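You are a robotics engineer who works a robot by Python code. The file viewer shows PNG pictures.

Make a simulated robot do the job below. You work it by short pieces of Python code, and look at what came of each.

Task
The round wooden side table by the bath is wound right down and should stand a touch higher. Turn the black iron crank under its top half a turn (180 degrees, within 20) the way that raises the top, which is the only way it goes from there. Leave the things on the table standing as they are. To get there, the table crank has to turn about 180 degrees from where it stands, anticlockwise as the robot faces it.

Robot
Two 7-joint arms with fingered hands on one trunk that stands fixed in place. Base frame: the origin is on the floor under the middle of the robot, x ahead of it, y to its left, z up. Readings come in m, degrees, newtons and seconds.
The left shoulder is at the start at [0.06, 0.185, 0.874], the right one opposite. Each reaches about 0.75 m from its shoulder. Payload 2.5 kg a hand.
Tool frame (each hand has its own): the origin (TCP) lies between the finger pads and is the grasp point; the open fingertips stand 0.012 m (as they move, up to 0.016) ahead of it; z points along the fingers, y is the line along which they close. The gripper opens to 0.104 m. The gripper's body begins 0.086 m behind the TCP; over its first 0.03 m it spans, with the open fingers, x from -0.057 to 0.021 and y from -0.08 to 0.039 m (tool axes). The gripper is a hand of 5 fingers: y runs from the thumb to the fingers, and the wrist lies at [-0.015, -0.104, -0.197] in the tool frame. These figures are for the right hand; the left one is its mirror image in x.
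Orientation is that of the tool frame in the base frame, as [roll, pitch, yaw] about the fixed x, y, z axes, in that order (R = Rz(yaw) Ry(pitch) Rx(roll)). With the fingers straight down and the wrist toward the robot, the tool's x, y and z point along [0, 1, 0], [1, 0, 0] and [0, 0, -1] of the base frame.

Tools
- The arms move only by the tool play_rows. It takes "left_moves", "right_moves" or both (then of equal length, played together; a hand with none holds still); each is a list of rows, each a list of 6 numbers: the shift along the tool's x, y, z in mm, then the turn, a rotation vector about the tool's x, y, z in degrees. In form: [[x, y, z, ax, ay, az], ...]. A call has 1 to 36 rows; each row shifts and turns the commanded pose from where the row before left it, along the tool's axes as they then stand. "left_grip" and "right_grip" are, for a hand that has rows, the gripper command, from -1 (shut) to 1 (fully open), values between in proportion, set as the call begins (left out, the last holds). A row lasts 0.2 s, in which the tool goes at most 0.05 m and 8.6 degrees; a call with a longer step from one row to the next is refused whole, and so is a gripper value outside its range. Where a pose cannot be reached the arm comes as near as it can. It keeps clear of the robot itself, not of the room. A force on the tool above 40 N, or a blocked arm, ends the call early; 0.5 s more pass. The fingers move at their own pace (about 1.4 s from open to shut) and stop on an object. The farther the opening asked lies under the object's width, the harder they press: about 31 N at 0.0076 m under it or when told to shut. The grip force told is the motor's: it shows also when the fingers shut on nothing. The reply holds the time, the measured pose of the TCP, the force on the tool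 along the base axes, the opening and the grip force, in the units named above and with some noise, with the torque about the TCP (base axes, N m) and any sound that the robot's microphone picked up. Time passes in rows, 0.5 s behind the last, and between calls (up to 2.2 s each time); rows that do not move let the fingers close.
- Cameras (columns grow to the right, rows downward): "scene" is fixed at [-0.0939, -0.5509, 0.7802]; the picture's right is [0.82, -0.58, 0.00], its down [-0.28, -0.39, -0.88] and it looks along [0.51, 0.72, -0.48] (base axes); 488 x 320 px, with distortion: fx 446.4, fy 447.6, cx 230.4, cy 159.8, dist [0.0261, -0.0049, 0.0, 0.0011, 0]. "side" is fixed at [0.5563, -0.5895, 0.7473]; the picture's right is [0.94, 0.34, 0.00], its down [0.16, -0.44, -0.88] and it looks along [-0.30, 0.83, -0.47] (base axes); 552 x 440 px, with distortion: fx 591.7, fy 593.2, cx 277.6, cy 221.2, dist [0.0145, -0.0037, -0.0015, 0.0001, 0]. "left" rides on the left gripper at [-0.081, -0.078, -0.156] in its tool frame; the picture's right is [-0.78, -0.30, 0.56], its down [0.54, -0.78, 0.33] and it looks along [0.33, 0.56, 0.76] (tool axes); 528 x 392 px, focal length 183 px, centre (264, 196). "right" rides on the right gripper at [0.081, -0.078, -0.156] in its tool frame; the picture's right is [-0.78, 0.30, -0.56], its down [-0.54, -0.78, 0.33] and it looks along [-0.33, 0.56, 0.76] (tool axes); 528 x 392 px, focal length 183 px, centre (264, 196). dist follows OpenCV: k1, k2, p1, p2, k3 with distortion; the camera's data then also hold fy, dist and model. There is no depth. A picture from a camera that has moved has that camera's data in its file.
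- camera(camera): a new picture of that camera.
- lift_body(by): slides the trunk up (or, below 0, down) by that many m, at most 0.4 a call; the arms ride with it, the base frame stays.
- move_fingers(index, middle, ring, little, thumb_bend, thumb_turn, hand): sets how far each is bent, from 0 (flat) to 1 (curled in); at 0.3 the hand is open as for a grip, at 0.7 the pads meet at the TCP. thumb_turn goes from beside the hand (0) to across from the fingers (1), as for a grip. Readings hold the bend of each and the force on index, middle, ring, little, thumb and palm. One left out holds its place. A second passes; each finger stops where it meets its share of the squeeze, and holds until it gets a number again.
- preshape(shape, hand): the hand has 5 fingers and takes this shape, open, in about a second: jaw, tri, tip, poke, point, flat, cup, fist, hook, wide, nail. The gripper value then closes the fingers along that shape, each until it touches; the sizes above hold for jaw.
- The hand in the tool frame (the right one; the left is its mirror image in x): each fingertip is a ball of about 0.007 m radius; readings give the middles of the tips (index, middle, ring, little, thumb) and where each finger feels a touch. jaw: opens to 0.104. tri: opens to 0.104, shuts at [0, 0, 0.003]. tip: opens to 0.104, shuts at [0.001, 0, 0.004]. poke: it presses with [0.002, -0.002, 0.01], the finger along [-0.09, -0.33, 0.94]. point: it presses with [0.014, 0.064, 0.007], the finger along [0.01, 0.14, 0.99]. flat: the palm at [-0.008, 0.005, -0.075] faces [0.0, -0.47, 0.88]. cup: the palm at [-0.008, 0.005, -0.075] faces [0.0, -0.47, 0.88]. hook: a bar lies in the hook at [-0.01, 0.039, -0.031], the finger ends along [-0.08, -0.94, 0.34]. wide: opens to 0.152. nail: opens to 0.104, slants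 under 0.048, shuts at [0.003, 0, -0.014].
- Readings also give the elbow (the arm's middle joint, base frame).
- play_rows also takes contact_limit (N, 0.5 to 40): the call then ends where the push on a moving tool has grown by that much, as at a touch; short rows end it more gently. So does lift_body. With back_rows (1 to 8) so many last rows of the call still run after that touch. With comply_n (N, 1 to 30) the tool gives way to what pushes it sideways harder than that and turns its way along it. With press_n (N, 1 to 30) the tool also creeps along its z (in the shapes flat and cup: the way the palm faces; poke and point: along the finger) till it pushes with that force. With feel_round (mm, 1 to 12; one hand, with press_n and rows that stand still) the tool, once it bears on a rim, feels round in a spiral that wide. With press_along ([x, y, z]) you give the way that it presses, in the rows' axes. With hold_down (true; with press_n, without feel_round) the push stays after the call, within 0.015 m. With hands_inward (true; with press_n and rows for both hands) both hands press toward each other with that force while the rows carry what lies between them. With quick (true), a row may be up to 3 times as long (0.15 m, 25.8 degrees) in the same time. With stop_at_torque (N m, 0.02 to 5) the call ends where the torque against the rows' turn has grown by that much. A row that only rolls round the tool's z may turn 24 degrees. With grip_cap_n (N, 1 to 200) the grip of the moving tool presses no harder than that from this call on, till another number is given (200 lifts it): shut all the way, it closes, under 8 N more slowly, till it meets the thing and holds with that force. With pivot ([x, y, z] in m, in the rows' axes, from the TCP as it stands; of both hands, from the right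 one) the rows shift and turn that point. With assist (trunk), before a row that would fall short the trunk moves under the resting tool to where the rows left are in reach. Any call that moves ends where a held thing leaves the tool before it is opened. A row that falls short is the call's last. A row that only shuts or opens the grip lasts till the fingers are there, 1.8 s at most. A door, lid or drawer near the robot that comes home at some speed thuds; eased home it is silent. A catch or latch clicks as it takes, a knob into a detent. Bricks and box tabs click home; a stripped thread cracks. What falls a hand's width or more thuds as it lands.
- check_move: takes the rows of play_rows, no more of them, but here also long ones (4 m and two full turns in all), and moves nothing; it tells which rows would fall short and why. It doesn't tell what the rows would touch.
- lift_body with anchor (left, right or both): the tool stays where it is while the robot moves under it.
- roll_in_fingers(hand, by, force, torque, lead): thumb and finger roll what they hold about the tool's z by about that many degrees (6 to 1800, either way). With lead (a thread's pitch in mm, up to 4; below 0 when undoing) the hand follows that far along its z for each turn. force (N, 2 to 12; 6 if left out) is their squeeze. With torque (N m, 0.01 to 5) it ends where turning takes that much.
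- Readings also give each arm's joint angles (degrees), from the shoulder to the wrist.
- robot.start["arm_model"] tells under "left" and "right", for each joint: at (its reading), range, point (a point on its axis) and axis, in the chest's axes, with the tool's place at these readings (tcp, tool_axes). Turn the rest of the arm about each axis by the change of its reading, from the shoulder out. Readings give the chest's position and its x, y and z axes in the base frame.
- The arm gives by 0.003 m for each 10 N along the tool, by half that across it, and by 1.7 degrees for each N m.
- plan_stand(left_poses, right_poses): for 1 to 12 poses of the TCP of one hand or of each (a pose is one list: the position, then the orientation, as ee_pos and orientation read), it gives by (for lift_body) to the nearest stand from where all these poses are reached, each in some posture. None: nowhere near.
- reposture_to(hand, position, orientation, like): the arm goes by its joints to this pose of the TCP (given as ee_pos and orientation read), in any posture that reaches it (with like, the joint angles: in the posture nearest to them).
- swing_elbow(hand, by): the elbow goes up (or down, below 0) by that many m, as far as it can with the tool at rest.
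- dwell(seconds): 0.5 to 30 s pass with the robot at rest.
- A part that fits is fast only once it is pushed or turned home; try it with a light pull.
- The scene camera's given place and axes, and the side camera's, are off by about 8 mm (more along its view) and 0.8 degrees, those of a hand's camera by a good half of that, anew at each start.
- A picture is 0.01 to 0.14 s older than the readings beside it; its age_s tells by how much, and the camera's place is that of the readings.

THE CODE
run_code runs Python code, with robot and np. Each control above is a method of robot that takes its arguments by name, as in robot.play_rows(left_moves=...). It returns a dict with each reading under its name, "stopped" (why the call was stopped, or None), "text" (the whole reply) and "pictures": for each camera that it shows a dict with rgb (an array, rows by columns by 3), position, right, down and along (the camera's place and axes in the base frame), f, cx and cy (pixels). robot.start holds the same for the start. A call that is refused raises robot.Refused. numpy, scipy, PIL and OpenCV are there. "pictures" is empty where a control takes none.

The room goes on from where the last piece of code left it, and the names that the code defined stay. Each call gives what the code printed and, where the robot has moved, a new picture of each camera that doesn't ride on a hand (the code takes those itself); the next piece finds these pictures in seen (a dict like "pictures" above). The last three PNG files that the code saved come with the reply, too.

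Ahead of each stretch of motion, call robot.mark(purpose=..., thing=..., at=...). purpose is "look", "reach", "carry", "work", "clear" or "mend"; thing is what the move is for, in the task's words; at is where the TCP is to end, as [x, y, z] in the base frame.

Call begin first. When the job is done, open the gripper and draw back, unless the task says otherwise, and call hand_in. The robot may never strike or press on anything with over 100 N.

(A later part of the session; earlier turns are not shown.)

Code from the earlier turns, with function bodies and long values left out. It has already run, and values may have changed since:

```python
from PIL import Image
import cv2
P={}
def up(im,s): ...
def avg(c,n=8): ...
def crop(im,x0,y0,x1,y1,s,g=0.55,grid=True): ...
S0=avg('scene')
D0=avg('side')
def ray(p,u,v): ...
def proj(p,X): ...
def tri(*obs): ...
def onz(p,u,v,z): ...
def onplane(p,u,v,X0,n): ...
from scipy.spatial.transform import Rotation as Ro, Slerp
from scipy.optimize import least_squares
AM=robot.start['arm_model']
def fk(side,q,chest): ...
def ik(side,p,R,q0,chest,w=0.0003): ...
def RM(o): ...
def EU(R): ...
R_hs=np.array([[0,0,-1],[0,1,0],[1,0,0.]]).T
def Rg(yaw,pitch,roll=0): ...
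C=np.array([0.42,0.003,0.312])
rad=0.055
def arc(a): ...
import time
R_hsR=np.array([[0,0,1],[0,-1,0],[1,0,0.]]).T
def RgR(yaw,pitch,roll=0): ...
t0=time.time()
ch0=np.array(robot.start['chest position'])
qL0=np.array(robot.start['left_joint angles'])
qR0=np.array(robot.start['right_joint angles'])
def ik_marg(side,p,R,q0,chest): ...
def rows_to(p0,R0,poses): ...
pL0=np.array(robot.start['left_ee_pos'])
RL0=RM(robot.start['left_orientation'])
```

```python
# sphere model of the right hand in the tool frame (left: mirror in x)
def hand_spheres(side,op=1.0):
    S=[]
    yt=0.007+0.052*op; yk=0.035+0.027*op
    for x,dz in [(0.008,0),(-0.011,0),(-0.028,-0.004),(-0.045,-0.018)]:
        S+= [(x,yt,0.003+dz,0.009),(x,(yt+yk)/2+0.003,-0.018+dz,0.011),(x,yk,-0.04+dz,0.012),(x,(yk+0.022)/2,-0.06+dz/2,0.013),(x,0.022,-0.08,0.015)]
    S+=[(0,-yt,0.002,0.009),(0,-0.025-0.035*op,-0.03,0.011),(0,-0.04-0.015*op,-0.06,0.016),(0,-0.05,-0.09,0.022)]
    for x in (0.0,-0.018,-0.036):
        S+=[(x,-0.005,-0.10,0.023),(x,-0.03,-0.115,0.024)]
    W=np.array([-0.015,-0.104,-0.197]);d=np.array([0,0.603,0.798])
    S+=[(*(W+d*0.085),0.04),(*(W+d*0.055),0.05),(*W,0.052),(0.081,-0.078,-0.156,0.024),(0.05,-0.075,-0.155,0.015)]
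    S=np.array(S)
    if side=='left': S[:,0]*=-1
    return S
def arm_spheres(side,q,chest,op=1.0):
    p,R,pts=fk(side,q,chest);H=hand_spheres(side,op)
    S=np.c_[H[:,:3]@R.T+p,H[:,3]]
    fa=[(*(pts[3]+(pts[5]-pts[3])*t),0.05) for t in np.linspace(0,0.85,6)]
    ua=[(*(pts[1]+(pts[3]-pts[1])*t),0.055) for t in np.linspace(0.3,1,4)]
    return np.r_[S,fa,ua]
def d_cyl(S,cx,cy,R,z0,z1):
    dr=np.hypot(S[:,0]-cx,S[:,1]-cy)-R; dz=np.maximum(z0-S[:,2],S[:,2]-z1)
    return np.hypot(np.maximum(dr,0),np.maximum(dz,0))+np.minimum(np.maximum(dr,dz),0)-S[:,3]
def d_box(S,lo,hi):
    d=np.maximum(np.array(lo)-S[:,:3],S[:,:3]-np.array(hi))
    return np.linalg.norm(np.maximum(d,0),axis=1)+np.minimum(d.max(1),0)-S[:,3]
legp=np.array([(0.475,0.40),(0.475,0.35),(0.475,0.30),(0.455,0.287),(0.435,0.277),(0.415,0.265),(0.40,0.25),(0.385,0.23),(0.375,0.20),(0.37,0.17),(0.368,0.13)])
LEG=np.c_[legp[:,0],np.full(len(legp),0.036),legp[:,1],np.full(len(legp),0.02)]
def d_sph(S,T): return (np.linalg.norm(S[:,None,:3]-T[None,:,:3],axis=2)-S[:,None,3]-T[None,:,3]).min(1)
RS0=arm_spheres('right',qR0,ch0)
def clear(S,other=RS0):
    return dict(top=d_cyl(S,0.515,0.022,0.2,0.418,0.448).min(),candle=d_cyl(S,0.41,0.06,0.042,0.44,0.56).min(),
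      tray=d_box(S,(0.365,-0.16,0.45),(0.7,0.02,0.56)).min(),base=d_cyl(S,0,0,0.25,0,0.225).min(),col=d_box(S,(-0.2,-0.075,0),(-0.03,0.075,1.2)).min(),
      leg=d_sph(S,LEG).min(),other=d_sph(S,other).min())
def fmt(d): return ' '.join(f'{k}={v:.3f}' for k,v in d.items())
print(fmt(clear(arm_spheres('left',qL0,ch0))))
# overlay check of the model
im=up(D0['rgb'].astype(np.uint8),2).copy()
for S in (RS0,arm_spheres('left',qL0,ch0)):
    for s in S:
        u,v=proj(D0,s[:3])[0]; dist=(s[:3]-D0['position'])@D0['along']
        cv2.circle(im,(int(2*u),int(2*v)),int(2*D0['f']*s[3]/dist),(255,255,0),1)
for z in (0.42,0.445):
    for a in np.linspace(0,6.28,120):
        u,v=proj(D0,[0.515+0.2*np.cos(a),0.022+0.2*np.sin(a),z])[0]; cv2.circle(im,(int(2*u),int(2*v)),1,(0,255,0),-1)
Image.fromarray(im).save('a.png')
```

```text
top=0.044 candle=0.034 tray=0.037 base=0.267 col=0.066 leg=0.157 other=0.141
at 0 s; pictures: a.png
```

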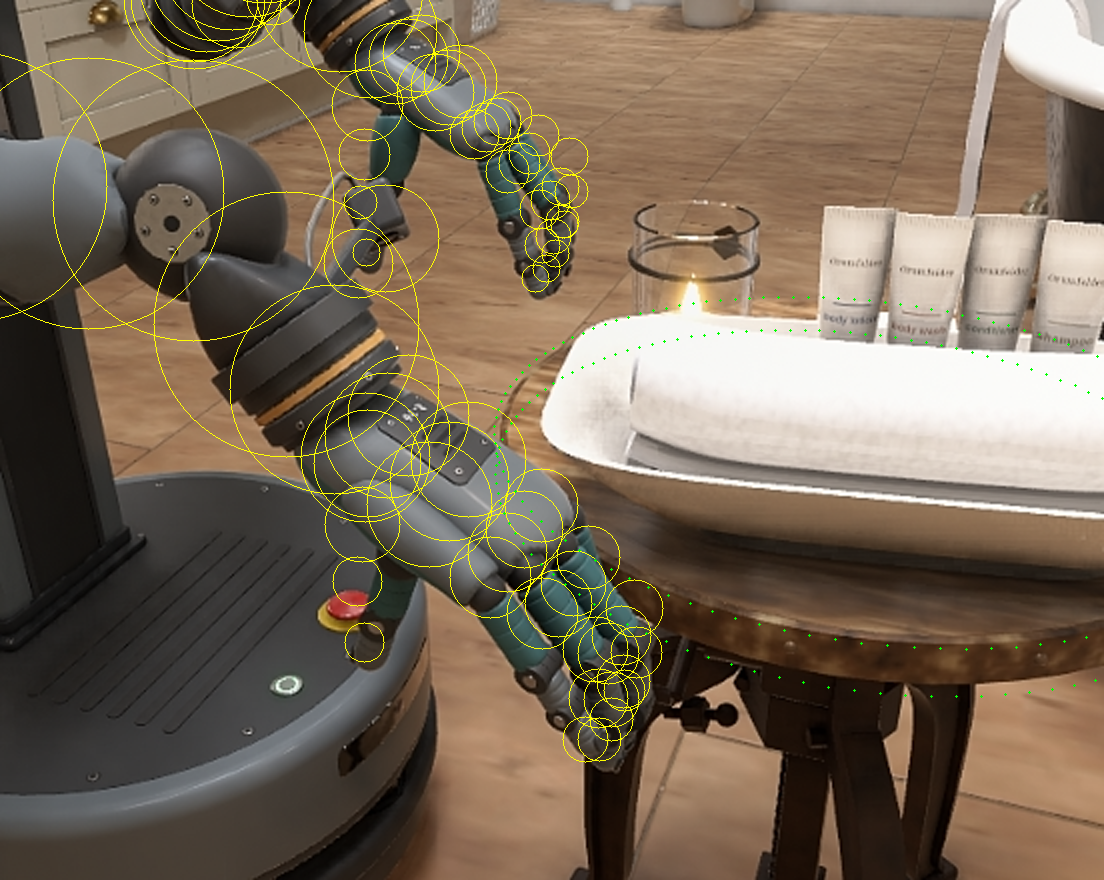

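```python
from scipy.optimize import minimize
_hs=hand_spheres
def hand_spheres(side,op=1.0):
    S=_hs(side,op); S[-5,3]=0.033;S[-4,3]=0.041;S[-3,3]=0.038; return S
def arm_spheres(side,q,chest,op=1.0):
    p,R,pts=fk(side,q,chest);H=hand_spheres(side,op)
    S=np.c_[H[:,:3]@R.T+p,H[:,3]]
    fa=[(*(pts[3]+(pts[5]-pts[3])*t),0.048-0.012*t) for t in np.linspace(0,0.85,6)]
    ua=[(*(pts[1]+(pts[3]-pts[1])*t),0.05) for t in np.linspace(0.3,1,4)]
    return np.r_[S,fa,ua]
RS0=arm_spheres('right',qR0,ch0)
def pathclear(q0,q1,n=14,op=1.0,ch=ch0):
    return [clear(arm_spheres('left',q0+(q1-q0)*t,ch,op)) for t in np.linspace(0,1,n)]
Rgoal=Rg(-25,4,10); pgoal=np.array([0.36,-0.035,0.305])
rgL=np.array(AM['left']['range'])
def cost(q1):
    cs=pathclear(qL0,q1,12)
    pen=0
    for i,c in enumerate(cs[1:]):
        for k,v in c.items():
            m=0.03 if k!='col' else 0.02
            pen+=max(0,m-v)**2
    p,R,pts=fk('left',q1,ch0)
    ang=np.linalg.norm(Ro.from_matrix(R@Rgoal.T).as_rotvec())
    return 2000*pen+30*np.sum((p-pgoal)**2)+0.3*ang**2+0.002*max(0,28-q1[5])**2+0.002*max(0,40-q1[3])**2+0.002*max(0,-8-q1[1])**2
best=None
for qi in ([-15,0,-50,50,90,30,15],[-30,10,-30,60,60,30,30],[-25,0,-60,60,120,30,-10]):
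    s=minimize(cost,np.array(qi,float),method='L-BFGS-B',bounds=[(a+6,b-6) for a,b in rgL],options=dict(maxiter=60,eps=0.02))
    p,R,pts=fk('left',s.x,ch0)
    print(round(s.fun,3),s.x.round(1),p,'z',R[:,2],'x',R[:,0],'wr',pts[5],'el',pts[3])
    if best is None or s.fun<best.fun: best=s
q1=best.x
for t,c in zip(np.linspace(0,1,14),pathclear(qL0,q1)): print(round(t,2),fk('left',qL0+(q1-qL0)*t,ch0)[0],fmt(c))
```

```text
0.103 [ 10.7   3.  -92.6  48.5 121.1  63.9  44.2] [ 0.338 -0.027  0.326] z [ 0.715 -0.617 -0.329] x [-0.486 -0.1   -0.868] wr [0.138 0.012 0.417] el [0.11  0.18  0.608]
0.115 [  9.8   6.5 -91.4  52.6 118.8  63.1  41.5] [ 0.334 -0.019  0.328] z [ 0.689 -0.639 -0.342] x [-0.485 -0.056 -0.873] wr [0.134 0.026 0.419] el [0.106 0.196 0.608]
0.098 [ 10.6   0.9 -93.8  45.4 122.7  66.5  47. ] [ 0.338 -0.023  0.326] z [ 0.752 -0.578 -0.318] x [-0.471 -0.134 -0.872] wr [0.134 0.005 0.414] el [0.109 0.169 0.608]
0.0 [0.26  0.051 0.503] top=0.044 candle=0.034 tray=0.037 base=0.267 col=0.073 leg=0.157 other=0.141
0.08 [ 0.247 -0.031  0.488] top=0.027 candle=0.049 tray=0.035 base=0.253 col=0.068 leg=0.160 other=0.074
0.15 [ 0.221 -0.104  0.485] top=0.045 candle=0.109 tray=0.052 base=0.245 col=0.065 leg=0.197 other=0.034
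0.23 [ 0.191 -0.162  0.492] top=0.087 candle=0.166 tray=0.076 base=0.246 col=0.063 leg=0.244 other=0.044
0.31 [ 0.165 -0.206  0.505] top=0.123 candle=0.194 tray=0.100 base=0.250 col=0.062 leg=0.286 other=0.036
0.38 [ 0.15  -0.236  0.517] top=0.151 candle=0.204 tray=0.123 base=0.254 col=0.063 leg=0.312 other=0.029
0.46 [ 0.148 -0.253  0.524] top=0.163 candle=0.212 tray=0.136 base=0.254 col=0.064 leg=0.322 other=0.030
0.54 [ 0.16 -0.26  0.52] top=0.162 candle=0.221 tray=0.136 base=0.238 col=0.066 leg=0.319 other=0.046
0.62 [ 0.183 -0.257  0.501] top=0.149 candle=0.224 tray=0.122 base=0.211 col=0.070 leg=0.310 other=0.053
0.69 [ 0.213 -0.241  0.47 ] top=0.117 candle=0.203 tray=0.089 base=0.174 col=0.075 leg=0.275 other=0.038
0.77 [ 0.247 -0.21   0.429] top=0.074 candle=0.183 tray=0.070 base=0.133 col=0.081 leg=0.220 other=0.023
0.85 [ 0.281 -0.163  0.386] top=0.051 candle=0.149 tray=0.086 base=0.095 col=0.088 leg=0.157 other=0.081
0.92 [ 0.312 -0.1    0.349] top=0.051 candle=0.117 tray=0.104 base=0.070 col=0.097 leg=0.092 other=0.093
1.0 [ 0.338 -0.023  0.326] top=0.057 candle=0.104 tray=0.107 base=0.064 col=0.099 leg=0.030 other=0.150
at 0 s; pictures: none, as the robot has not moved
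```

```python
def bez(Q,t):
    t=np.asarray(t)[:,None]
    return (1-t)**3*Q[0]+3*(1-t)**2*t*Q[1]+3*(1-t)*t**2*Q[2]+t**3*Q[3]
ts=np.linspace(0,1,15)
Rgoal=Rg(-25,4,10); pgoal=np.array([0.345,-0.04,0.31])
def resid(x):
    Q=np.vstack([qL0,x.reshape(3,7)]); qs=bez(Q,ts); r=[];ps=[];Rs=[]
    for q in qs:
        p,R,pts=fk('left',q,ch0);ps.append(p);Rs.append(R)
        c=clear(arm_spheres('left',q,ch0,0.8))
        r+=[40*max(0,0.035-v) for v in c.values()]
        r+=[0.03*max(0,-3-q[1])]
    ps=np.array(ps)
    r+=list(8*np.diff(ps,axis=0).ravel())
    for a,b in zip(Rs[:-1],Rs[1:]): r+=list(1.0*Ro.from_matrix(b@a.T).as_rotvec())
    r+=list(0.012*np.diff(qs,axis=0).ravel())
    r+=list(8*(ps[-1]-pgoal)); r+=list(0.8*Ro.from_matrix(Rs[-1]@Rgoal.T).as_rotvec())
    r+=[0.05*max(0,35-qs[-1][5]),0.05*max(0,42-qs[-1][3])]
    return np.array(r)
x0=np.array([[-30,10,-40,90,0,-50,37],[-20,5,-50,60,60,10,30],[0,3,-70,48,100,55,30]],float).ravel()
s=least_squares(resid,x0,diff_step=None,max_nfev=40)
Q=np.vstack([qL0,s.x.reshape(3,7)]);print(s.cost);print(Q.round(0))
for q in bez(Q,np.linspace(0,1,15)):
    p,R,pts=fk('left',q,ch0); print(q.round(0),p,'hand',(R@[0,0.603,0.798]).round(2),fmt(clear(arm_spheres('left',q,ch0,0.8))))
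```

```text
0.5461010448607346
[[-22.  12. -43. 137. -31. -83.  38.]
 [-69.  10. -14. 142. -17. -32.  54.]
 [-40.   6. -14.  90.   5.   4.  61.]
 [-15.  -5. -27.  50.  33.  35.  58.]]
[-22.  12. -43. 137. -31. -83.  38.] [0.26  0.051 0.503] hand [ 0.61 -0.   -0.8 ] top=0.044 candle=0.040 tray=0.042 base=0.267 col=0.073 leg=0.166 other=0.141
[-31.  11. -37. 137. -28. -72.  41.] [0.244 0.046 0.49 ] hand [ 0.6  -0.07 -0.8 ] top=0.037 candle=0.056 tray=0.057 base=0.255 col=0.062 leg=0.173 other=0.154
[-38.  11. -32. 136. -25. -62.  44.] [0.233 0.043 0.478] hand [ 0.6  -0.13 -0.79] top=0.034 candle=0.067 tray=0.069 base=0.239 col=0.055 leg=0.178 other=0.164
[-43.  10. -28. 133. -21. -52.  47.] [0.224 0.038 0.464] hand [ 0.61 -0.17 -0.78] top=0.035 candle=0.075 tray=0.078 base=0.221 col=0.052 leg=0.180 other=0.172
[-46.  10. -25. 129. -17. -43.  49.] [0.218 0.034 0.449] hand [ 0.62 -0.22 -0.75] top=0.035 candle=0.082 tray=0.084 base=0.202 col=0.052 leg=0.181 other=0.179
[-47.   9. -22. 124. -13. -34.  51.] [0.215 0.028 0.433] hand [ 0.64 -0.26 -0.73] top=0.035 candle=0.087 tray=0.087 base=0.183 col=0.052 leg=0.180 other=0.185
[-47.   8. -21. 117.  -9. -25.  53.] [0.215 0.023 0.417] hand [ 0.66 -0.29 -0.69] top=0.036 candle=0.089 tray=0.090 base=0.163 col=0.052 leg=0.178 other=0.191
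[-46.   7. -19. 110.  -4. -17.  55.] [0.219 0.018 0.401] hand [ 0.69 -0.32 -0.66] top=0.035 candle=0.088 tray=0.093 base=0.143 col=0.050 leg=0.165 other=0.196
[-43.   6. -19. 103.   1.  -8.  56.] [0.226 0.014 0.386] hand [ 0.72 -0.33 -0.61] top=0.035 candle=0.088 tray=0.096 base=0.123 col=0.048 leg=0.150 other=0.200
[-40.   4. -19.  94.   6.  -1.  58.] [0.237 0.009 0.372] hand [ 0.75 -0.33 -0.57] top=0.035 candle=0.089 tray=0.099 base=0.105 col=0.045 leg=0.133 other=0.204
[-36.   3. -19.  86.  11.   7.  58.] [0.251 0.004 0.36 ] hand [ 0.79 -0.31 -0.53] top=0.039 candle=0.090 tray=0.101 base=0.090 col=0.041 leg=0.114 other=0.205
[-31.   1. -21.  77.  16.  14.  59.] [ 0.268 -0.001  0.349] hand [ 0.82 -0.29 -0.49] top=0.047 candle=0.092 tray=0.104 base=0.080 col=0.039 leg=0.095 other=0.204
[-26.  -1. -22.  68.  22.  21.  59.] [ 0.286 -0.007  0.341] hand [ 0.86 -0.25 -0.45] top=0.050 candle=0.093 tray=0.106 base=0.077 col=0.035 leg=0.076 other=0.195
[-20.  -3. -25.  59.  28.  28.  59.] [ 0.304 -0.014  0.335] hand [ 0.88 -0.21 -0.42] top=0.052 candle=0.095 tray=0.107 base=0.077 col=0.035 leg=0.059 other=0.182
[-15.  -5. -27.  50.  33.  35.  58.] [ 0.323 -0.021  0.333] hand [ 0.9  -0.16 -0.39] top=0.050 candle=0.093 tray=0.104 base=0.074 col=0.036 leg=0.045 other=0.169
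at 0 s; pictures: none, as the robot has not moved
```

```python
def poses_from(qs,ch=ch0):
    out=[]
    dp=pL0-fk('left',qL0,ch0)[0]
    for q in qs:
        p,R,_=fk('left',q,ch); out.append((p+dp,R))
    return out
scoop=poses_from(bez(Q,np.linspace(0,1,17)[1:]))
rows=rows_to(pL0,RL0,scoop); print(np.array(rows).round(1))
print(robot.check_move(left_moves=rows)['text'])
up02=np.array([0,0,0.2])
tail=[(scoop[-1][0]+up02,scoop[-1][1]),(np.array([0.37,-0.04,0.303])+up02,Rg(-25,4,10)),(arc(-10)+up02,Rg(-25,4,10))]+[(arc(a)+up02,Rg(-25,4,10)) for a in (20,50,90,130,170)]
print(robot.check_move(left_moves=rows_to(pL0,RL0,scoop+tail))['text'])
print(scoop[-1][1])
```

```text
[[ -3.9 -14.   11.5   0.3  -6.6  -3.1]
 [ -1.4 -10.6  11.6   0.3  -5.7  -2.8]
 [ -0.1  -8.1  12.3   0.   -5.3  -2.5]
 [  0.9  -6.1  13.2  -0.1  -5.1  -2.4]
 [  1.9  -4.1  13.9  -0.3  -5.   -2.4]
 [  2.9  -2.   14.2  -0.4  -5.1  -2.5]
 [  3.7   0.5  14.2  -0.6  -5.1  -2.7]
 [  4.1   3.1  13.8  -0.9  -5.2  -2.8]
 [  4.1   5.8  13.4  -1.2  -5.2  -2.9]
 [  3.5   8.2  13.1  -1.6  -5.1  -3. ]
 [  2.4  10.1  13.   -1.8  -5.   -2.9]
 [  0.9  11.2  13.3  -2.1  -4.7  -2.8]
 [ -0.6  11.6  13.8  -2.2  -4.4  -2.5]
 [ -2.2  11.   14.4  -2.4  -3.9  -2.2]
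 [ -3.7   9.7  14.8  -2.5  -3.4  -1.8]
 [ -5.3   7.9  14.9  -2.5  -2.8  -1.2]]
left hand would fall short: row 16 (row 16: the arm would meet the robot's body; short by 0.015 m and 3.0 degrees; another posture of the arm reaches the last pose; with assist the robot looks for a place from which the rows are in reach)
left fingertips at the last pose, as now bent (base frame): [[0.367, 0.017, 0.321], [0.361, 0.018, 0.305], [0.353, 0.022, 0.291], [0.333, 0.034, 0.283], [0.284, -0.063, 0.346]]
left hand would fall short: row 16 (row 16: the arm would meet the robot's body; short by 0.015 m and 3.0 degrees; another posture of the arm reaches the last pose; with assist the robot looks for a place from which the rows are in reach)
left fingertips at the last pose, as now bent (base frame): [[0.445, 0.11, 0.518], [0.444, 0.108, 0.501], [0.438, 0.108, 0.485], [0.418, 0.112, 0.472], [0.396, 0.004, 0.532]]
[[-0.391  0.68   0.62 ]
 [ 0.046  0.687 -0.725]
 [-0.919 -0.255 -0.3  ]]
at 0 s; pictures: scene, side
```

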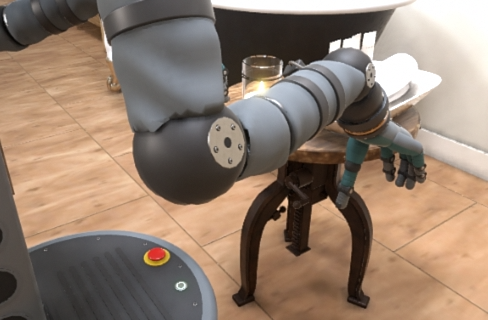

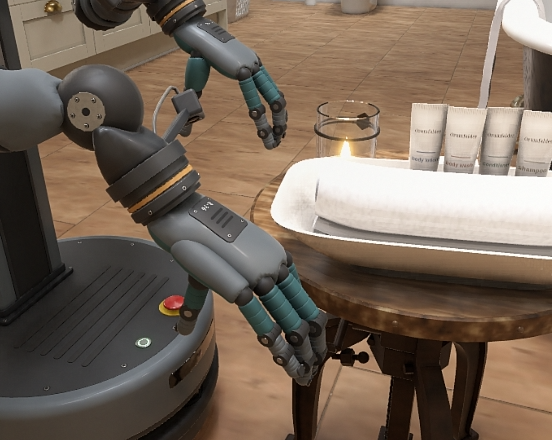

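```python
def short(r): 
    t=r['text'].split('\n')[0]; return t[:170]
def tail_for(by,R,dy=0,p_end=None,R_end=None):
    u=np.array([0,0,-by])
    return [(p_end+u,R_end),(np.array([0.37,-0.04+dy,0.303])+u,R),(arc(-10)+u+[0,dy,0],R)]+[(arc(a)+u+[0,dy,0],R) for a in (20,50,90,130,170)]
sc=scoop[:14]
for by in (-0.17,-0.2,-0.24,-0.28):
    for att in [(-25,4,10),(-20,4,15),(-20,2,20),(-15,2,20)]:
        res=[]
        for dy in (0,-0.015,-0.03):
            r=robot.check_move(left_moves=rows_to(pL0,RL0,sc+tail_for(by,Rg(*att),dy,*sc[-1])))
            res.append('ok' if 'fall short' not in r['text'] else short(r)[28:95])
        print(by,att,res)
```

```text
-0.17 (-25, 4, 10) ['row 16, 17, 18, 19, 20, 21, 22 (row 16: the arm would meet the robo', 'row 16, 17, 18, 19, 20, 21, 22 (row 16: the arm would meet the robo', 'row 16, 17, 18, 19, 20, 21, 22 (row 16: the arm would meet the robo']
-0.17 (-20, 4, 15) ['row 16, 17, 18, 19, 20, 21, 22 (row 16: the arm would meet the robo', 'row 16, 17, 18, 19, 20, 21, 22 (row 16: the arm would meet the robo', 'row 16, 17, 18, 19, 20, 21, 22 (row 16: the arm would meet the robo']
-0.17 (-20, 2, 20) ['row 16, 17, 18, 19, 20, 21, 22 (row 16: the arm would meet the robo', 'row 16, 17, 18, 19, 20, 21, 22 (row 16: the arm would meet the robo', 'row 16, 17, 18, 19, 20, 21, 22 (row 16: the arm would meet the robo']
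-0.17 (-15, 2, 20) ['row 16, 17, 18, 19, 20, 21, 22 (row 16: the arm would meet the robo', 'row 16, 17, 18, 19, 20, 21, 22 (row 16: the arm would meet the robo', 'row 16, 17, 18, 19, 20, 21, 22 (row 16: the arm would meet the robo']
-0.2 (-25, 4, 10) ['row 16, 17, 18, 19, 20, 21, 22 (row 16: the arm would meet the robo', 'row 16, 17, 18, 19, 20, 21, 22 (row 16: the arm would meet the robo', 'row 16, 17, 18, 19, 20, 21, 22 (row 16: the arm would meet the robo']
-0.2 (-20, 4, 15) ['row 16, 17, 18, 19, 20, 21, 22 (row 16: the arm would meet the robo', 'row 16, 17, 18, 19, 20, 21, 22 (row 16: the arm would meet the robo', 'row 16, 17, 18, 19, 20, 21, 22 (row 16: the arm would meet the robo']
-0.2 (-20, 2, 20) ['row 16, 17, 18, 19, 20, 21, 22 (row 16: the arm would meet the robo', 'row 16, 17, 18, 19, 20, 21, 22 (row 16: the arm would meet the robo', 'row 16, 17, 18, 19, 20, 21, 22 (row 16: the arm would meet the robo']
-0.2 (-15, 2, 20) ['row 16, 17, 18, 19, 20, 21, 22 (row 16: the arm would meet the robo', 'row 16, 17, 18, 19, 20, 21, 22 (row 16: the arm would meet the robo', 'row 16, 17, 18, 19, 20, 21, 22 (row 16: the arm would meet the robo']
-0.24 (-25, 4, 10) ["row 16, 17, 18, 19, 22 (row 16: the arm would meet the robot's body", "row 16, 17, 18, 19, 22 (row 16: the arm would meet the robot's body", "row 16, 17, 18, 19, 22 (row 16: the arm would meet the robot's body"]
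-0.24 (-20, 4, 15) ["row 16, 17, 18, 19, 22 (row 16: the arm would meet the robot's body", "row 16, 17, 18, 19, 21, 22 (row 16: the arm would meet the robot's ", 'row 16, 17, 18, 19, 20, 21, 22 (row 16: the arm would meet the robo']
-0.24 (-20, 2, 20) ['row 16, 17, 18, 19, 20, 21, 22 (row 16: the arm would meet the robo', 'row 16, 17, 18, 19, 20, 21, 22 (row 16: the arm would meet the robo', 'row 16, 17, 18, 19, 20, 21, 22 (row 16: the arm would meet the robo']
-0.24 (-15, 2, 20) ['row 16, 17, 18, 19, 20, 21, 22 (row 16: the arm would meet the robo', 'row 16, 17, 18, 19, 20, 21, 22 (row 16: the arm would meet the robo', 'row 16, 17, 18, 19, 20, 21, 22 (row 16: the arm would meet the robo']
-0.28 (-25, 4, 10) ["row 15, 16, 17 (row 15: the arm would meet the robot's body; short ", "row 15, 16, 17 (row 15: the arm would meet the robot's body; short ", "row 15, 16, 17, 18 (row 15: the arm would meet the robot's body; sh"]
-0.28 (-20, 4, 15) ["row 15, 16, 17, 18 (row 15: the arm would meet the robot's body; sh", "row 15, 16, 17, 18, 19 (row 15: the arm would meet the robot's body", "row 15, 16, 17, 18, 19 (row 15: the arm would meet the robot's body"]
-0.28 (-20, 2, 20) ["row 15, 16, 17, 18, 19 (row 15: the arm would meet the robot's body", "row 15, 16, 17, 18, 19 (row 15: the arm would meet the robot's body", "row 15, 16, 17, 18, 19, 22 (row 15: the arm would meet the robot's "]
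-0.28 (-15, 2, 20) ["row 15, 16, 17, 18, 19, 22 (row 15: the arm would meet the robot's ", "row 15, 16, 17, 18, 19, 22 (row 15: the arm would meet the robot's ", 'row 15, 16, 17, 18, 19, 20, 22 (row 15: the arm would meet the robo']
at 0 s; pictures: scene, side
```

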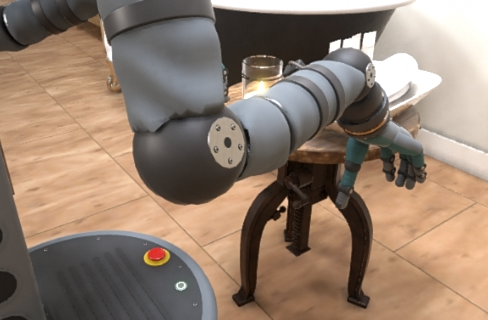

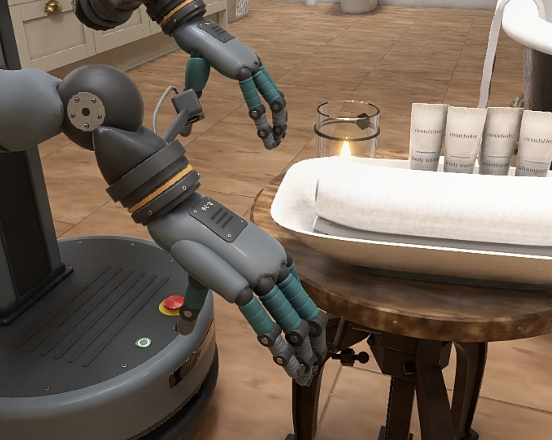

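```python
for n in (12,13,14,15,16):
    sc=scoop[:n]
    r=robot.check_move(left_moves=rows_to(pL0,RL0,sc+tail_for(-0.2,Rg(-25,4,10),0,*sc[-1])))
    print(n,r['text'].split('\n')[0]); print()
print(r.keys())
```

```text
12 left hand would fall short: row 14, 15, 16, 17, 18, 19, 20 (row 14: the arm would meet the robot's body; short by 0.093 m and 33.0 degrees; another posture of the arm reaches the last pose; with assist the robot looks for a place from which the rows are in reach)

13 left hand would fall short: row 15, 16, 17, 18, 19, 20, 21 (row 15: joint 7 at its end (1 is at the shoulder); short by 0.052 m and 19.0 degrees; another posture of the arm reaches the last pose; with assist the robot looks for a place from which the rows are in reach)

14 left hand would fall short: row 16, 17, 18, 19, 20, 21, 22 (row 16: the arm would meet the robot's body; short by 0.082 m and 32.0 degrees; another posture of the arm reaches the last pose; with assist the robot looks for a place from which the rows are in reach)

15 left hand would fall short: row 16 (row 16: the arm would meet the robot's body; short by 0.119 m and 0.0 degrees; another posture of the arm reaches the last pose; with assist the robot looks for a place from which the rows are in reach)

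16 left hand would fall short: row 16 (row 16: the arm would meet the robot's body; short by 0.015 m and 3.0 degrees; another posture of the arm reaches the last pose; with assist the robot looks for a place from which the rows are in reach)

dict_keys(['stopped', 'text', 'left hand would fall short', 'left fingertips at the last pose, as now bent (base frame)', 'pictures'])
at 0 s; pictures: scene, side
```

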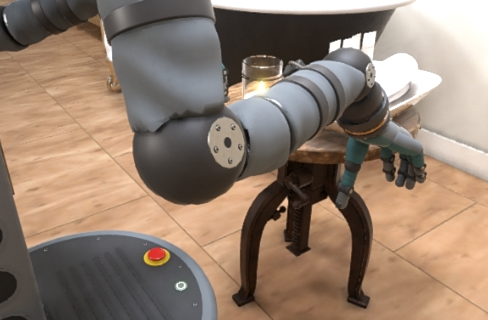

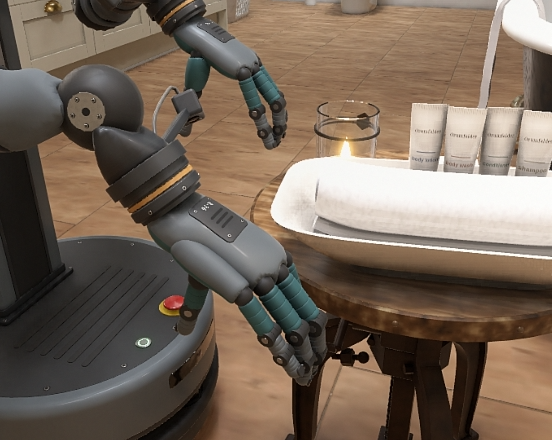

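```python
def jac(side,q,ch):
    m=AM[side]; R=np.eye(3); t=np.zeros(3); P_=[];A_=[]
    for i in range(7):
        p=np.array(m['point'][i]);a=np.array(m['axis'][i]);a=a/np.linalg.norm(a)
        P_.append(R@p+t);A_.append(R@a)
        Ri=Ro.from_rotvec(a*np.radians(q[i]-m['at'][i])).as_matrix()
        t=R@(p-Ri@p)+t; R=R@Ri
    e=R@np.array(m['tcp'])+t
    J=np.array([np.r_[np.cross(a,e-p),a] for p,a in zip(P_,A_)]).T
    return e+ch,R@np.array(m['tool_axes']).T,J
def follow(q,poses,ch=ch0,side='left'):
    q=q.copy();out=[]
    p0,R0,_=jac(side,q,ch)
    for p1,R1 in poses:
        rv=Ro.from_matrix(R1@R0.T).as_rotvec(); n=int(max(np.linalg.norm(p1-p0)/0.005,np.linalg.norm(rv)/0.02))+1
        for k in range(1,n+1):
            p=p0+(p1-p0)*k/n;R=Ro.from_rotvec(rv*k/n).as_matrix()@R0
            for it in range(2):
                a,b,J=jac(side,q,ch); e=np.r_[p-a,Ro.from_matrix(R@b.T).as_rotvec()]
                q+=np.degrees(J.T@np.linalg.solve(J@J.T+1e-5*np.eye(6),e))
        out.append(q.copy());p0,R0=p1,R1
    return np.array(out)
print(follow(qL0,scoop+tail_for(-0.2,Rg(-25,4,10),0,*scoop[-1])).round(0))
Rgoal=Rg(-22,8,10); pgoal=np.array([0.335,-0.02,0.345])
def resid(x):
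    Q=np.vstack([qL0,x.reshape(3,7)]); qs=bez(Q,ts); r=[];ps=[];Rs=[]
    for q in qs:
        p,R,pts=fk('left',q,ch0);ps.append(p);Rs.append(R)
        c=clear(arm_spheres('left',q,ch0,0.6))
        r+=[40*max(0,0.033-v) for v in c.values()]
        r+=[0.05*max(0,4-q[1])]
    ps=np.array(ps)
    r+=list(8*np.diff(ps,axis=0).ravel())
    for a,b in zip(Rs[:-1],Rs[1:]): r+=list(1.0*Ro.from_matrix(b@a.T).as_rotvec())
    r+=list(0.015*np.diff(qs,axis=0).ravel())
    r+=list(8*(ps[-1]-pgoal)); r+=list(1.6*Ro.from_matrix(Rs[-1]@Rgoal.T).as_rotvec())
    r+=[0.05*max(0,55-qs[-1][5]),0.05*max(0,42-qs[-1][3])]
    return np.array(r)
s=least_squares(resid,Q[1:].ravel(),max_nfev=40)
Q2=np.vstack([qL0,s.x.reshape(3,7)]);print(s.cost)
for q in bez(Q2,np.linspace(0,1,11)):
    p,R,pts=fk('left',q,ch0); print(q.round(0),p,'hand',(R@[0,0.603,0.798]).round(2),fmt(clear(arm_spheres('left',q,ch0,0.6))))
scoop2=poses_from(bez(Q2,np.linspace(0,1,19)[1:]))
allp=scoop2+tail_for(-0.2,Rg(-25,4,10),0,*scoop2[-1])
print(follow(qL0,allp).round(0))
print(robot.check_move(left_moves=rows_to(pL0,RL0,allp))['text'])
```

```text
[[-27.  14. -40. 137. -28. -75.  44.]
 [-32.  17. -38. 136. -26. -68.  51.]
 [-36.  18. -36. 134. -24. -60.  57.]
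 [-39.  19. -34. 131. -24. -52.  62.]
 [-41.  19. -32. 127. -23. -43.  67.]
 [-42.  18. -30. 122. -23. -35.  71.]
 [-43.  16. -27. 116. -22. -26.  75.]
 [-43.  13. -25. 110. -22. -18.  79.]
 [-42.  10. -23. 103. -22. -10.  81.]
 [-40.   6. -20.  96. -21.  -3.  83.]
 [-37.   2. -17.  88. -19.   4.  84.]
 [-34.  -3. -14.  81. -18.  11.  85.]
 [-30.  -7. -11.  73. -16.  17.  85.]
 [-26. -10.  -8.  65. -15.  22.  84.]
 [-22. -14.  -5.  57. -13.  28.  83.]
 [-17. -17.  -1.  49. -12.  33.  80.]
 [-47. -18. -19. 117. -17.  -8.  80.]
 [-33. -45.   2.  77. -15.  39.  69.]
 [-20. -47.   9.  69. -13.  37.  65.]
 [-26. -50.   4.  79. -16.  32.  65.]
 [-31. -50.  -1.  88. -17.  26.  67.]
 [-34. -46.  -3.  98. -17.  18.  71.]
 [-31. -40.  -1. 100. -14.  15.  75.]
 [-27. -35.   4.  93. -12.  18.  78.]]
0.7208047998827496
[-22.  12. -43. 137. -31. -83.  38.] [0.26  0.051 0.503] hand [ 0.61 -0.   -0.8 ] top=0.047 candle=0.045 tray=0.047 base=0.267 col=0.073 leg=0.175 other=0.141
[-33.  13. -33. 136. -22. -66.  40.] [0.248 0.045 0.483] hand [ 0.61 -0.14 -0.78] top=0.035 candle=0.058 tray=0.059 base=0.248 col=0.070 leg=0.176 other=0.158
[-40.  14. -26. 132. -13. -50.  42.] [0.237 0.039 0.465] hand [ 0.62 -0.24 -0.75] top=0.034 candle=0.068 tray=0.070 base=0.224 col=0.072 leg=0.177 other=0.169
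[-44.  14. -22. 126.  -4. -35.  43.] [0.229 0.033 0.448] hand [ 0.64 -0.33 -0.69] top=0.032 candle=0.077 tray=0.080 base=0.201 col=0.075 leg=0.178 other=0.181
[-45.  14. -20. 118.   4. -21.  44.] [0.225 0.028 0.431] hand [ 0.68 -0.38 -0.63] top=0.034 candle=0.084 tray=0.086 base=0.179 col=0.077 leg=0.179 other=0.194
[-45.  13. -20. 109.  13.  -7.  44.] [0.226 0.025 0.415] hand [ 0.73 -0.39 -0.56] top=0.035 candle=0.087 tray=0.090 base=0.156 col=0.073 leg=0.175 other=0.207
[-42.  12. -21.  99.  23.   6.  44.] [0.234 0.023 0.4  ] hand [ 0.8  -0.36 -0.49] top=0.033 candle=0.088 tray=0.094 base=0.134 col=0.065 leg=0.159 other=0.219
[-37.  10. -25.  88.  32.  18.  44.] [0.246 0.022 0.386] hand [ 0.86 -0.29 -0.43] top=0.033 candle=0.087 tray=0.096 base=0.116 col=0.054 leg=0.142 other=0.223
[-31.   8. -30.  77.  43.  30.  43.] [0.263 0.02  0.375] hand [ 0.91 -0.19 -0.38] top=0.035 candle=0.086 tray=0.095 base=0.102 col=0.041 leg=0.123 other=0.220
[-24.   5. -37.  68.  54.  42.  43.] [0.285 0.016 0.369] hand [ 0.94 -0.07 -0.34] top=0.037 candle=0.081 tray=0.090 base=0.097 col=0.033 leg=0.104 other=0.205
[-17.   1. -45.  59.  67.  54.  43.] [0.31  0.01  0.371] hand [ 0.95  0.06 -0.31] top=0.033 candle=0.070 tray=0.080 base=0.099 col=0.035 leg=0.088 other=0.188
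[[-26.  15. -39. 136. -25. -75.  43.]
 [-29.  18. -37. 135. -21. -66.  48.]
 [-32.  21. -34. 133. -18. -58.  52.]
 [-35.  23. -32. 131. -16. -49.  56.]
 [-38.  23. -30. 127. -15. -40.  60.]
 [-40.  23. -28. 123. -14. -31.  64.]
 [-41.  22. -26. 119. -13. -23.  67.]
 [-42.  19. -24. 114. -12. -15.  69.]
 [-43.  16. -22. 108. -11.  -7.  71.]
 [-43.  12. -20. 103. -10.   0.  73.]
 [-42.   8. -18.  97.  -9.   7.  74.]
 [-41.   4. -16.  91.  -8.  13.  75.]
 [-39.   0. -14.  85.  -6.  18.  75.]
 [-37.  -4. -12.  79.  -4.  23.  75.]
 [-35.  -9. -10.  73.  -3.  28.  75.]
 [-32. -13.  -7.  68.  -1.  32.  74.]
 [-29. -17.  -4.  63.   1.  36.  73.]
 [-25. -21.  -1.  58.   3.  40.  71.]
 [-60. -30. -20. 120.  -4.   7.  63.]
 [-32. -40.  -5.  77.  -2.  38.  60.]
 [-20. -42.   2.  69.  -0.  37.  57.]
 [-26. -45.  -2.  79.  -2.  31.  56.]
 [-31. -45.  -6.  88.  -3.  25.  56.]
 [-33. -42.  -7.  98.  -2.  18.  58.]
 [-31. -36.  -3. 100.   1.  15.  62.]
 [-27. -31.   0.  93.   3.  18.  65.]]
left hand would fall short: row 18 (row 18: the arm would meet the robot's body; short by 0.015 m and 5.0 degrees; another posture of the arm reaches the last pose; with assist the robot looks for a place from which the rows are in reach)
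left fingertips at the last pose, as now bent (base frame): [[0.445, 0.109, 0.518], [0.444, 0.108, 0.501], [0.438, 0.108, 0.485], [0.418, 0.111, 0.472], [0.396, 0.004, 0.532]]
at 0 s; pictures: scene, side
```

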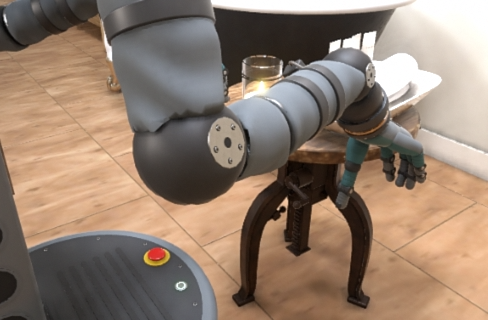

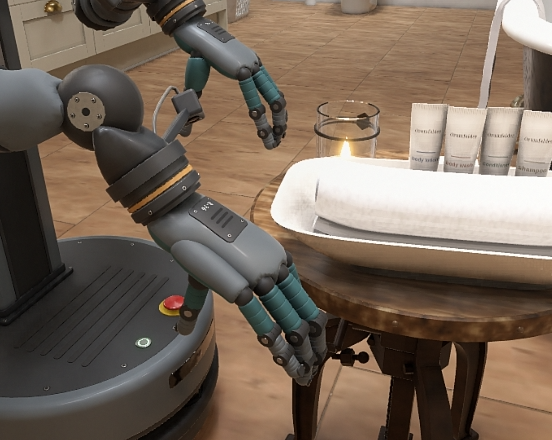

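```python
for att in [(-10,0,45),(-10,0,60),(-15,0,35),(-15,0,45),(-5,0,60),(-12,-5,50),(-12,5,50)]:
    print(att,[robot.plan_stand(left_poses=[list(arc(-10)+[0,dy,0])+list(EU(Rg(*att)))])['by'] for dy in (0,-0.01,-0.02,-0.03)], fk('left',ik_marg('left',arc(-10),Rg(*att),np.array([5,-5,-60,60,100,70,20.]),ch0+[0,0,-0.2])[0],ch0+[0,0,-0.2])[2][5],ik_marg('left',arc(-10),Rg(*att),np.array([5,-5,-60,60,100,70,20.]),ch0+[0,0,-0.2])[0].round(0))
Rgoal=Rg(-20,6,35); pgoal=np.array([0.33,-0.015,0.34])
s=least_squares(resid,Q2[1:].ravel(),max_nfev=40)
Q3=np.vstack([qL0,s.x.reshape(3,7)]);print(s.cost)
for q in bez(Q3,np.linspace(0,1,11)):
    p,R,pts=fk('left',q,ch0); print(q.round(0),p,'hand',(R@[0,0.603,0.798]).round(2),fmt(clear(arm_spheres('left',q,ch0,0.6))))
first=poses_from(bez(Q3,np.linspace(0,0.45,9)[1:]))
qA=follow(qL0,first)[-1]; print(qA.round(0)); print(np.array(rows_to(pL0,RL0,first)).round(1))
print(robot.check_move(left_moves=rows_to(pL0,RL0,first))['text'])
for t,c in zip(np.linspace(0,1,9),pathclear(qA,Q3[3],9,0.6)): print(round(t,2),fk('left',qA+(Q3[3]-qA)*t,ch0)[0],fmt(c))
```

```text
(-10, 0, 45) [-0.3, -0.3, -0.3, -0.3] [ 0.211 -0.1    0.366] [  5. -10. -61.  73. 114.  78.  40.]
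(-10, 0, 60) [-0.2, -0.3, -0.3, -0.3] [ 0.214 -0.081  0.385] [  3.  -7. -59.  82. 122.  72.  44.]
(-15, 0, 35) [-0.3, -0.3, -0.3, -0.3] [ 0.205 -0.091  0.35 ] [  4.  -8. -62.  71. 108.  76.  34.]
(-15, 0, 45) [-0.3, -0.3, -0.3, -0.3] [ 0.208 -0.082  0.366] [  3.  -6. -60.  78. 114.  73.  36.]
(-5, 0, 60) [-0.3, -0.3, -0.3, -0.3] [ 0.218 -0.099  0.385] [  5. -10. -60.  77. 121.  77.  48.]
(-12, -5, 50) [-0.3, -0.3, -0.3, -0.3] [ 0.205 -0.086  0.355] [  4.  -7. -62.  74. 112.  73.  47.]
(-12, 5, 50) [-0.2, -0.3, -0.3, -0.3] [ 0.217 -0.089  0.39 ] [  3.  -8. -58.  81. 121.  76.  32.]
0.7356949876468177
[-22.  12. -43. 137. -31. -83.  38.] [0.26  0.051 0.503] hand [ 0.61 -0.   -0.8 ] top=0.047 candle=0.045 tray=0.047 base=0.267 col=0.073 leg=0.175 other=0.141
[-33.  13. -33. 136. -21. -66.  42.] [0.247 0.045 0.483] hand [ 0.6  -0.14 -0.79] top=0.035 candle=0.058 tray=0.060 base=0.246 col=0.071 leg=0.175 other=0.160
[-40.  14. -26. 132. -11. -50.  45.] [0.236 0.038 0.465] hand [ 0.6  -0.25 -0.76] top=0.034 candle=0.068 tray=0.072 base=0.221 col=0.074 leg=0.177 other=0.173
[-44.  14. -21. 126.  -1. -36.  48.] [0.228 0.031 0.449] hand [ 0.62 -0.34 -0.7 ] top=0.032 candle=0.078 tray=0.081 base=0.197 col=0.078 leg=0.178 other=0.185
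[-45.  14. -19. 118.   9. -22.  49.] [0.225 0.026 0.433] hand [ 0.66 -0.4  -0.64] top=0.034 candle=0.084 tray=0.086 base=0.174 col=0.080 leg=0.178 other=0.197
[-44.  14. -20. 109.  19.  -9.  50.] [0.229 0.022 0.419] hand [ 0.71 -0.41 -0.57] top=0.034 candle=0.086 tray=0.090 base=0.150 col=0.076 leg=0.174 other=0.208
[-41.  12. -22.  99.  30.   4.  51.] [0.238 0.02  0.404] hand [ 0.78 -0.38 -0.51] top=0.032 candle=0.087 tray=0.094 base=0.128 col=0.067 leg=0.158 other=0.210
[-36.  11. -27.  88.  41.  16.  52.] [0.252 0.018 0.39 ] hand [ 0.84 -0.3  -0.46] top=0.036 candle=0.090 tray=0.096 base=0.109 col=0.054 leg=0.139 other=0.207
[-30.   8. -33.  78.  54.  28.  52.] [0.269 0.016 0.377] hand [ 0.88 -0.19 -0.43] top=0.045 candle=0.093 tray=0.099 base=0.090 col=0.042 leg=0.119 other=0.205
[-23.   5. -41.  69.  67.  41.  53.] [0.288 0.013 0.367] hand [ 0.9  -0.07 -0.43] top=0.048 candle=0.095 tray=0.103 base=0.076 col=0.033 leg=0.101 other=0.199
[-15.   2. -50.  61.  82.  53.  55.] [0.306 0.008 0.363] hand [ 0.89  0.07 -0.44] top=0.033 candle=0.095 tray=0.087 base=0.068 col=0.035 leg=0.087 other=0.187
[-42.  19. -24. 113.  -4. -15.  72.]
[[-3.3 -7.2 12.1  0.2 -7.4 -2.1]
 [-1.7 -6.8 11.2  0.3 -6.8 -2. ]
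 [-0.6 -6.3 10.7  0.2 -6.4 -2.1]
 [ 0.4 -5.6 10.3  0.1 -6.2 -2.2]
 [ 1.4 -4.4  9.9 -0.1 -6.1 -2.5]
 [ 2.4 -2.8  9.2 -0.4 -6.1 -2.9]
 [ 3.3 -0.9  8.5 -0.8 -6.  -3.3]
 [ 3.9  1.3  7.7 -1.2 -6.  -3.6]]
every row is in reach
left fingertips at the last pose, as now bent (base frame): [[0.283, 0.037, 0.418], [0.278, 0.046, 0.405], [0.273, 0.059, 0.394], [0.262, 0.081, 0.396], [0.171, 0.003, 0.432]]
0.0 [0.228 0.023 0.424] top=0.033 candle=0.084 tray=0.087 base=0.160 col=0.087 leg=0.175 other=0.203
0.12 [ 0.233 -0.011  0.43 ] top=0.028 candle=0.082 tray=0.079 base=0.156 col=0.076 leg=0.171 other=0.176
0.25 [ 0.244 -0.034  0.437] top=0.020 candle=0.080 tray=0.070 base=0.156 col=0.066 leg=0.166 other=0.157
0.38 [ 0.258 -0.046  0.44 ] top=0.011 candle=0.075 tray=0.060 base=0.154 col=0.057 leg=0.158 other=0.141
0.5 [ 0.273 -0.048  0.437] top=0.000 candle=0.069 tray=0.052 base=0.144 col=0.047 leg=0.146 other=0.130
0.62 [ 0.288 -0.043  0.427] top=-0.007 candle=0.065 tray=0.047 base=0.130 col=0.040 leg=0.134 other=0.131
0.75 [ 0.299 -0.031  0.41 ] top=0.012 candle=0.066 tray=0.056 base=0.111 col=0.036 leg=0.121 other=0.143
0.88 [ 0.305 -0.014  0.388] top=0.027 candle=0.076 tray=0.076 base=0.090 col=0.036 leg=0.104 other=0.167
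1.0 [0.306 0.008 0.363] top=0.033 candle=0.095 tray=0.087 base=0.068 col=0.035 leg=0.087 other=0.187
at 0 s; pictures: scene, side
```

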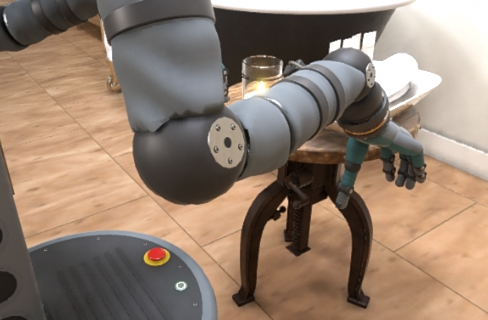

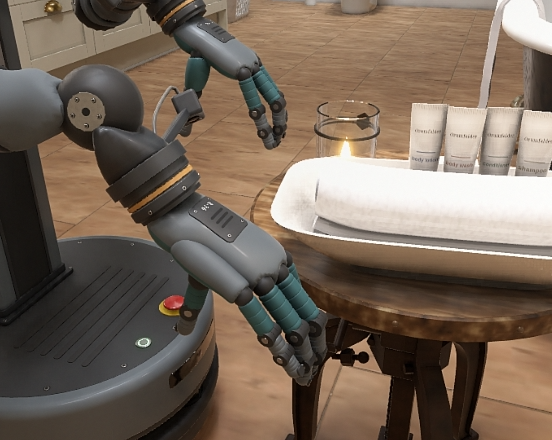

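```python
farR=[0.3,-0.45,0.35,-180,0,90]
for att in [(-20,6,0),(-10,0,15),(-10,0,25),(-10,0,35),(-5,0,25),(0,0,30),(0,0,45)]:
    ps=[list(arc(a))+list(EU(Rg(*att))) for a in (-10,30,90,170)]
    print(att,[robot.plan_stand(left_poses=[p])['by'] for p in ps],[robot.plan_stand(left_poses=[p],right_poses=[farR])['by'] for p in ps])
for by in (-0.2,-0.25,-0.3,-0.35):
    ch=ch0+[0,0,by]; RSb=arm_spheres('right',qR0,ch)
    for att in [(-10,0,25),(-10,0,45),(-20,6,0)]:
        q,e=ik_marg('left',arc(-10),Rg(*att),np.array([5,-5,-60,60,100,70,20.]),ch)
        print(by,att,q.round(0),fk('left',q,ch)[2][3],fmt(clear(arm_spheres('left',q,ch,0.3),RSb)))
    print('  right:',fmt(clear(RSb,LEG)))
```

```text
(-20, 6, 0) [None, -0.2, -0.2, -0.2] [None, -0.2, -0.2, -0.2]
(-10, 0, 15) [None, None, -0.2, -0.2] [None, None, -0.2, -0.2]
(-10, 0, 25) [-0.3, -0.3, -0.2, -0.2] [-0.3, -0.3, -0.2, -0.2]
(-10, 0, 35) [-0.3, -0.3, -0.2, -0.2] [-0.3, -0.3, -0.2, -0.2]
(-5, 0, 25) [None, None, -0.2, -0.2] [None, None, -0.2, -0.2]
(0, 0, 30) [None, None, -0.2, -0.2] [None, None, -0.2, -0.2]
(0, 0, 45) [None, -0.2, -0.2, -0.2] [None, -0.2, -0.2, -0.2]
-0.2 (-10, 0, 25) [  8. -15. -63.  58. 104.  85.  35.] [0.103 0.1   0.421] top=0.044 candle=0.129 tray=0.089 base=0.056 col=0.080 leg=0.022 other=0.031
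-0.2 (-10, 0, 45) [  5. -10. -61.  73. 114.  78.  40.] [0.092 0.121 0.413] top=0.028 candle=0.102 tray=0.080 base=0.068 col=0.080 leg=0.022 other=0.023
-0.2 (-20, 6, 0) [  5.  -9. -63.  60.  92.  79.  15.] [0.093 0.127 0.412] top=0.055 candle=0.113 tray=0.097 base=0.038 col=0.083 leg=0.005 other=0.042
  right: top=0.043 candle=0.163 tray=0.061 base=0.141 col=0.119 leg=0.188 other=0.188
-0.25 (-10, 0, 25) [  5. -13. -62.  73. 103.  86.  23.] [0.092 0.109 0.367] top=0.044 candle=0.129 tray=0.089 base=0.056 col=0.075 leg=0.022 other=0.009
-0.25 (-10, 0, 45) [  3. -10. -60.  85. 114.  82.  29.] [0.085 0.122 0.362] top=0.028 candle=0.102 tray=0.080 base=0.068 col=0.074 leg=0.022 other=0.013
-0.25 (-20, 6, 0) [  2.  -6. -62.  77.  93.  79.   2.] [0.081 0.14  0.358] top=0.055 candle=0.113 tray=0.097 base=0.038 col=0.078 leg=0.005 other=0.027
  right: top=0.079 candle=0.184 tray=0.093 base=0.118 col=0.119 leg=0.166 other=0.166
-0.3 (-10, 0, 25) [  4. -13. -61.  85. 102.  88.  11.] [0.088 0.108 0.316] top=0.044 candle=0.129 tray=0.089 base=0.041 col=0.072 leg=0.022 other=0.014
-0.3 (-10, 0, 45) [  3. -11. -60.  95. 115.  86.  19.] [0.085 0.116 0.314] top=0.028 candle=0.102 tray=0.080 base=0.039 col=0.072 leg=0.022 other=0.018
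-0.3 (-20, 6, 0) [  1.  -5. -61.  89.  95.  79.  -9.] [0.076 0.143 0.307] top=0.055 candle=0.113 tray=0.097 base=0.032 col=0.076 leg=0.005 other=0.031
  right: top=0.124 candle=0.214 tray=0.128 base=0.072 col=0.119 leg=0.150 other=0.150
-0.35 (-10, 0, 25) [  5. -14. -61.  94. 103.  91.   1.] [0.091 0.102 0.269] top=0.044 candle=0.129 tray=0.089 base=-0.006 col=0.073 leg=0.022 other=0.037
-0.35 (-10, 0, 45) [  5. -14. -60. 102. 115.  91.   9.] [0.091 0.104 0.268] top=0.028 candle=0.102 tray=0.080 base=-0.007 col=0.074 leg=0.022 other=0.044
-0.35 (-20, 6, 0) [  2.  -6. -62.  99.  97.  80. -20.] [0.079 0.139 0.258] top=0.055 candle=0.113 tray=0.097 base=-0.017 col=0.077 leg=0.005 other=0.056
  right: top=0.165 candle=0.250 tray=0.169 base=0.032 col=0.119 leg=0.143 other=0.143
at 0 s; pictures: scene, side
```

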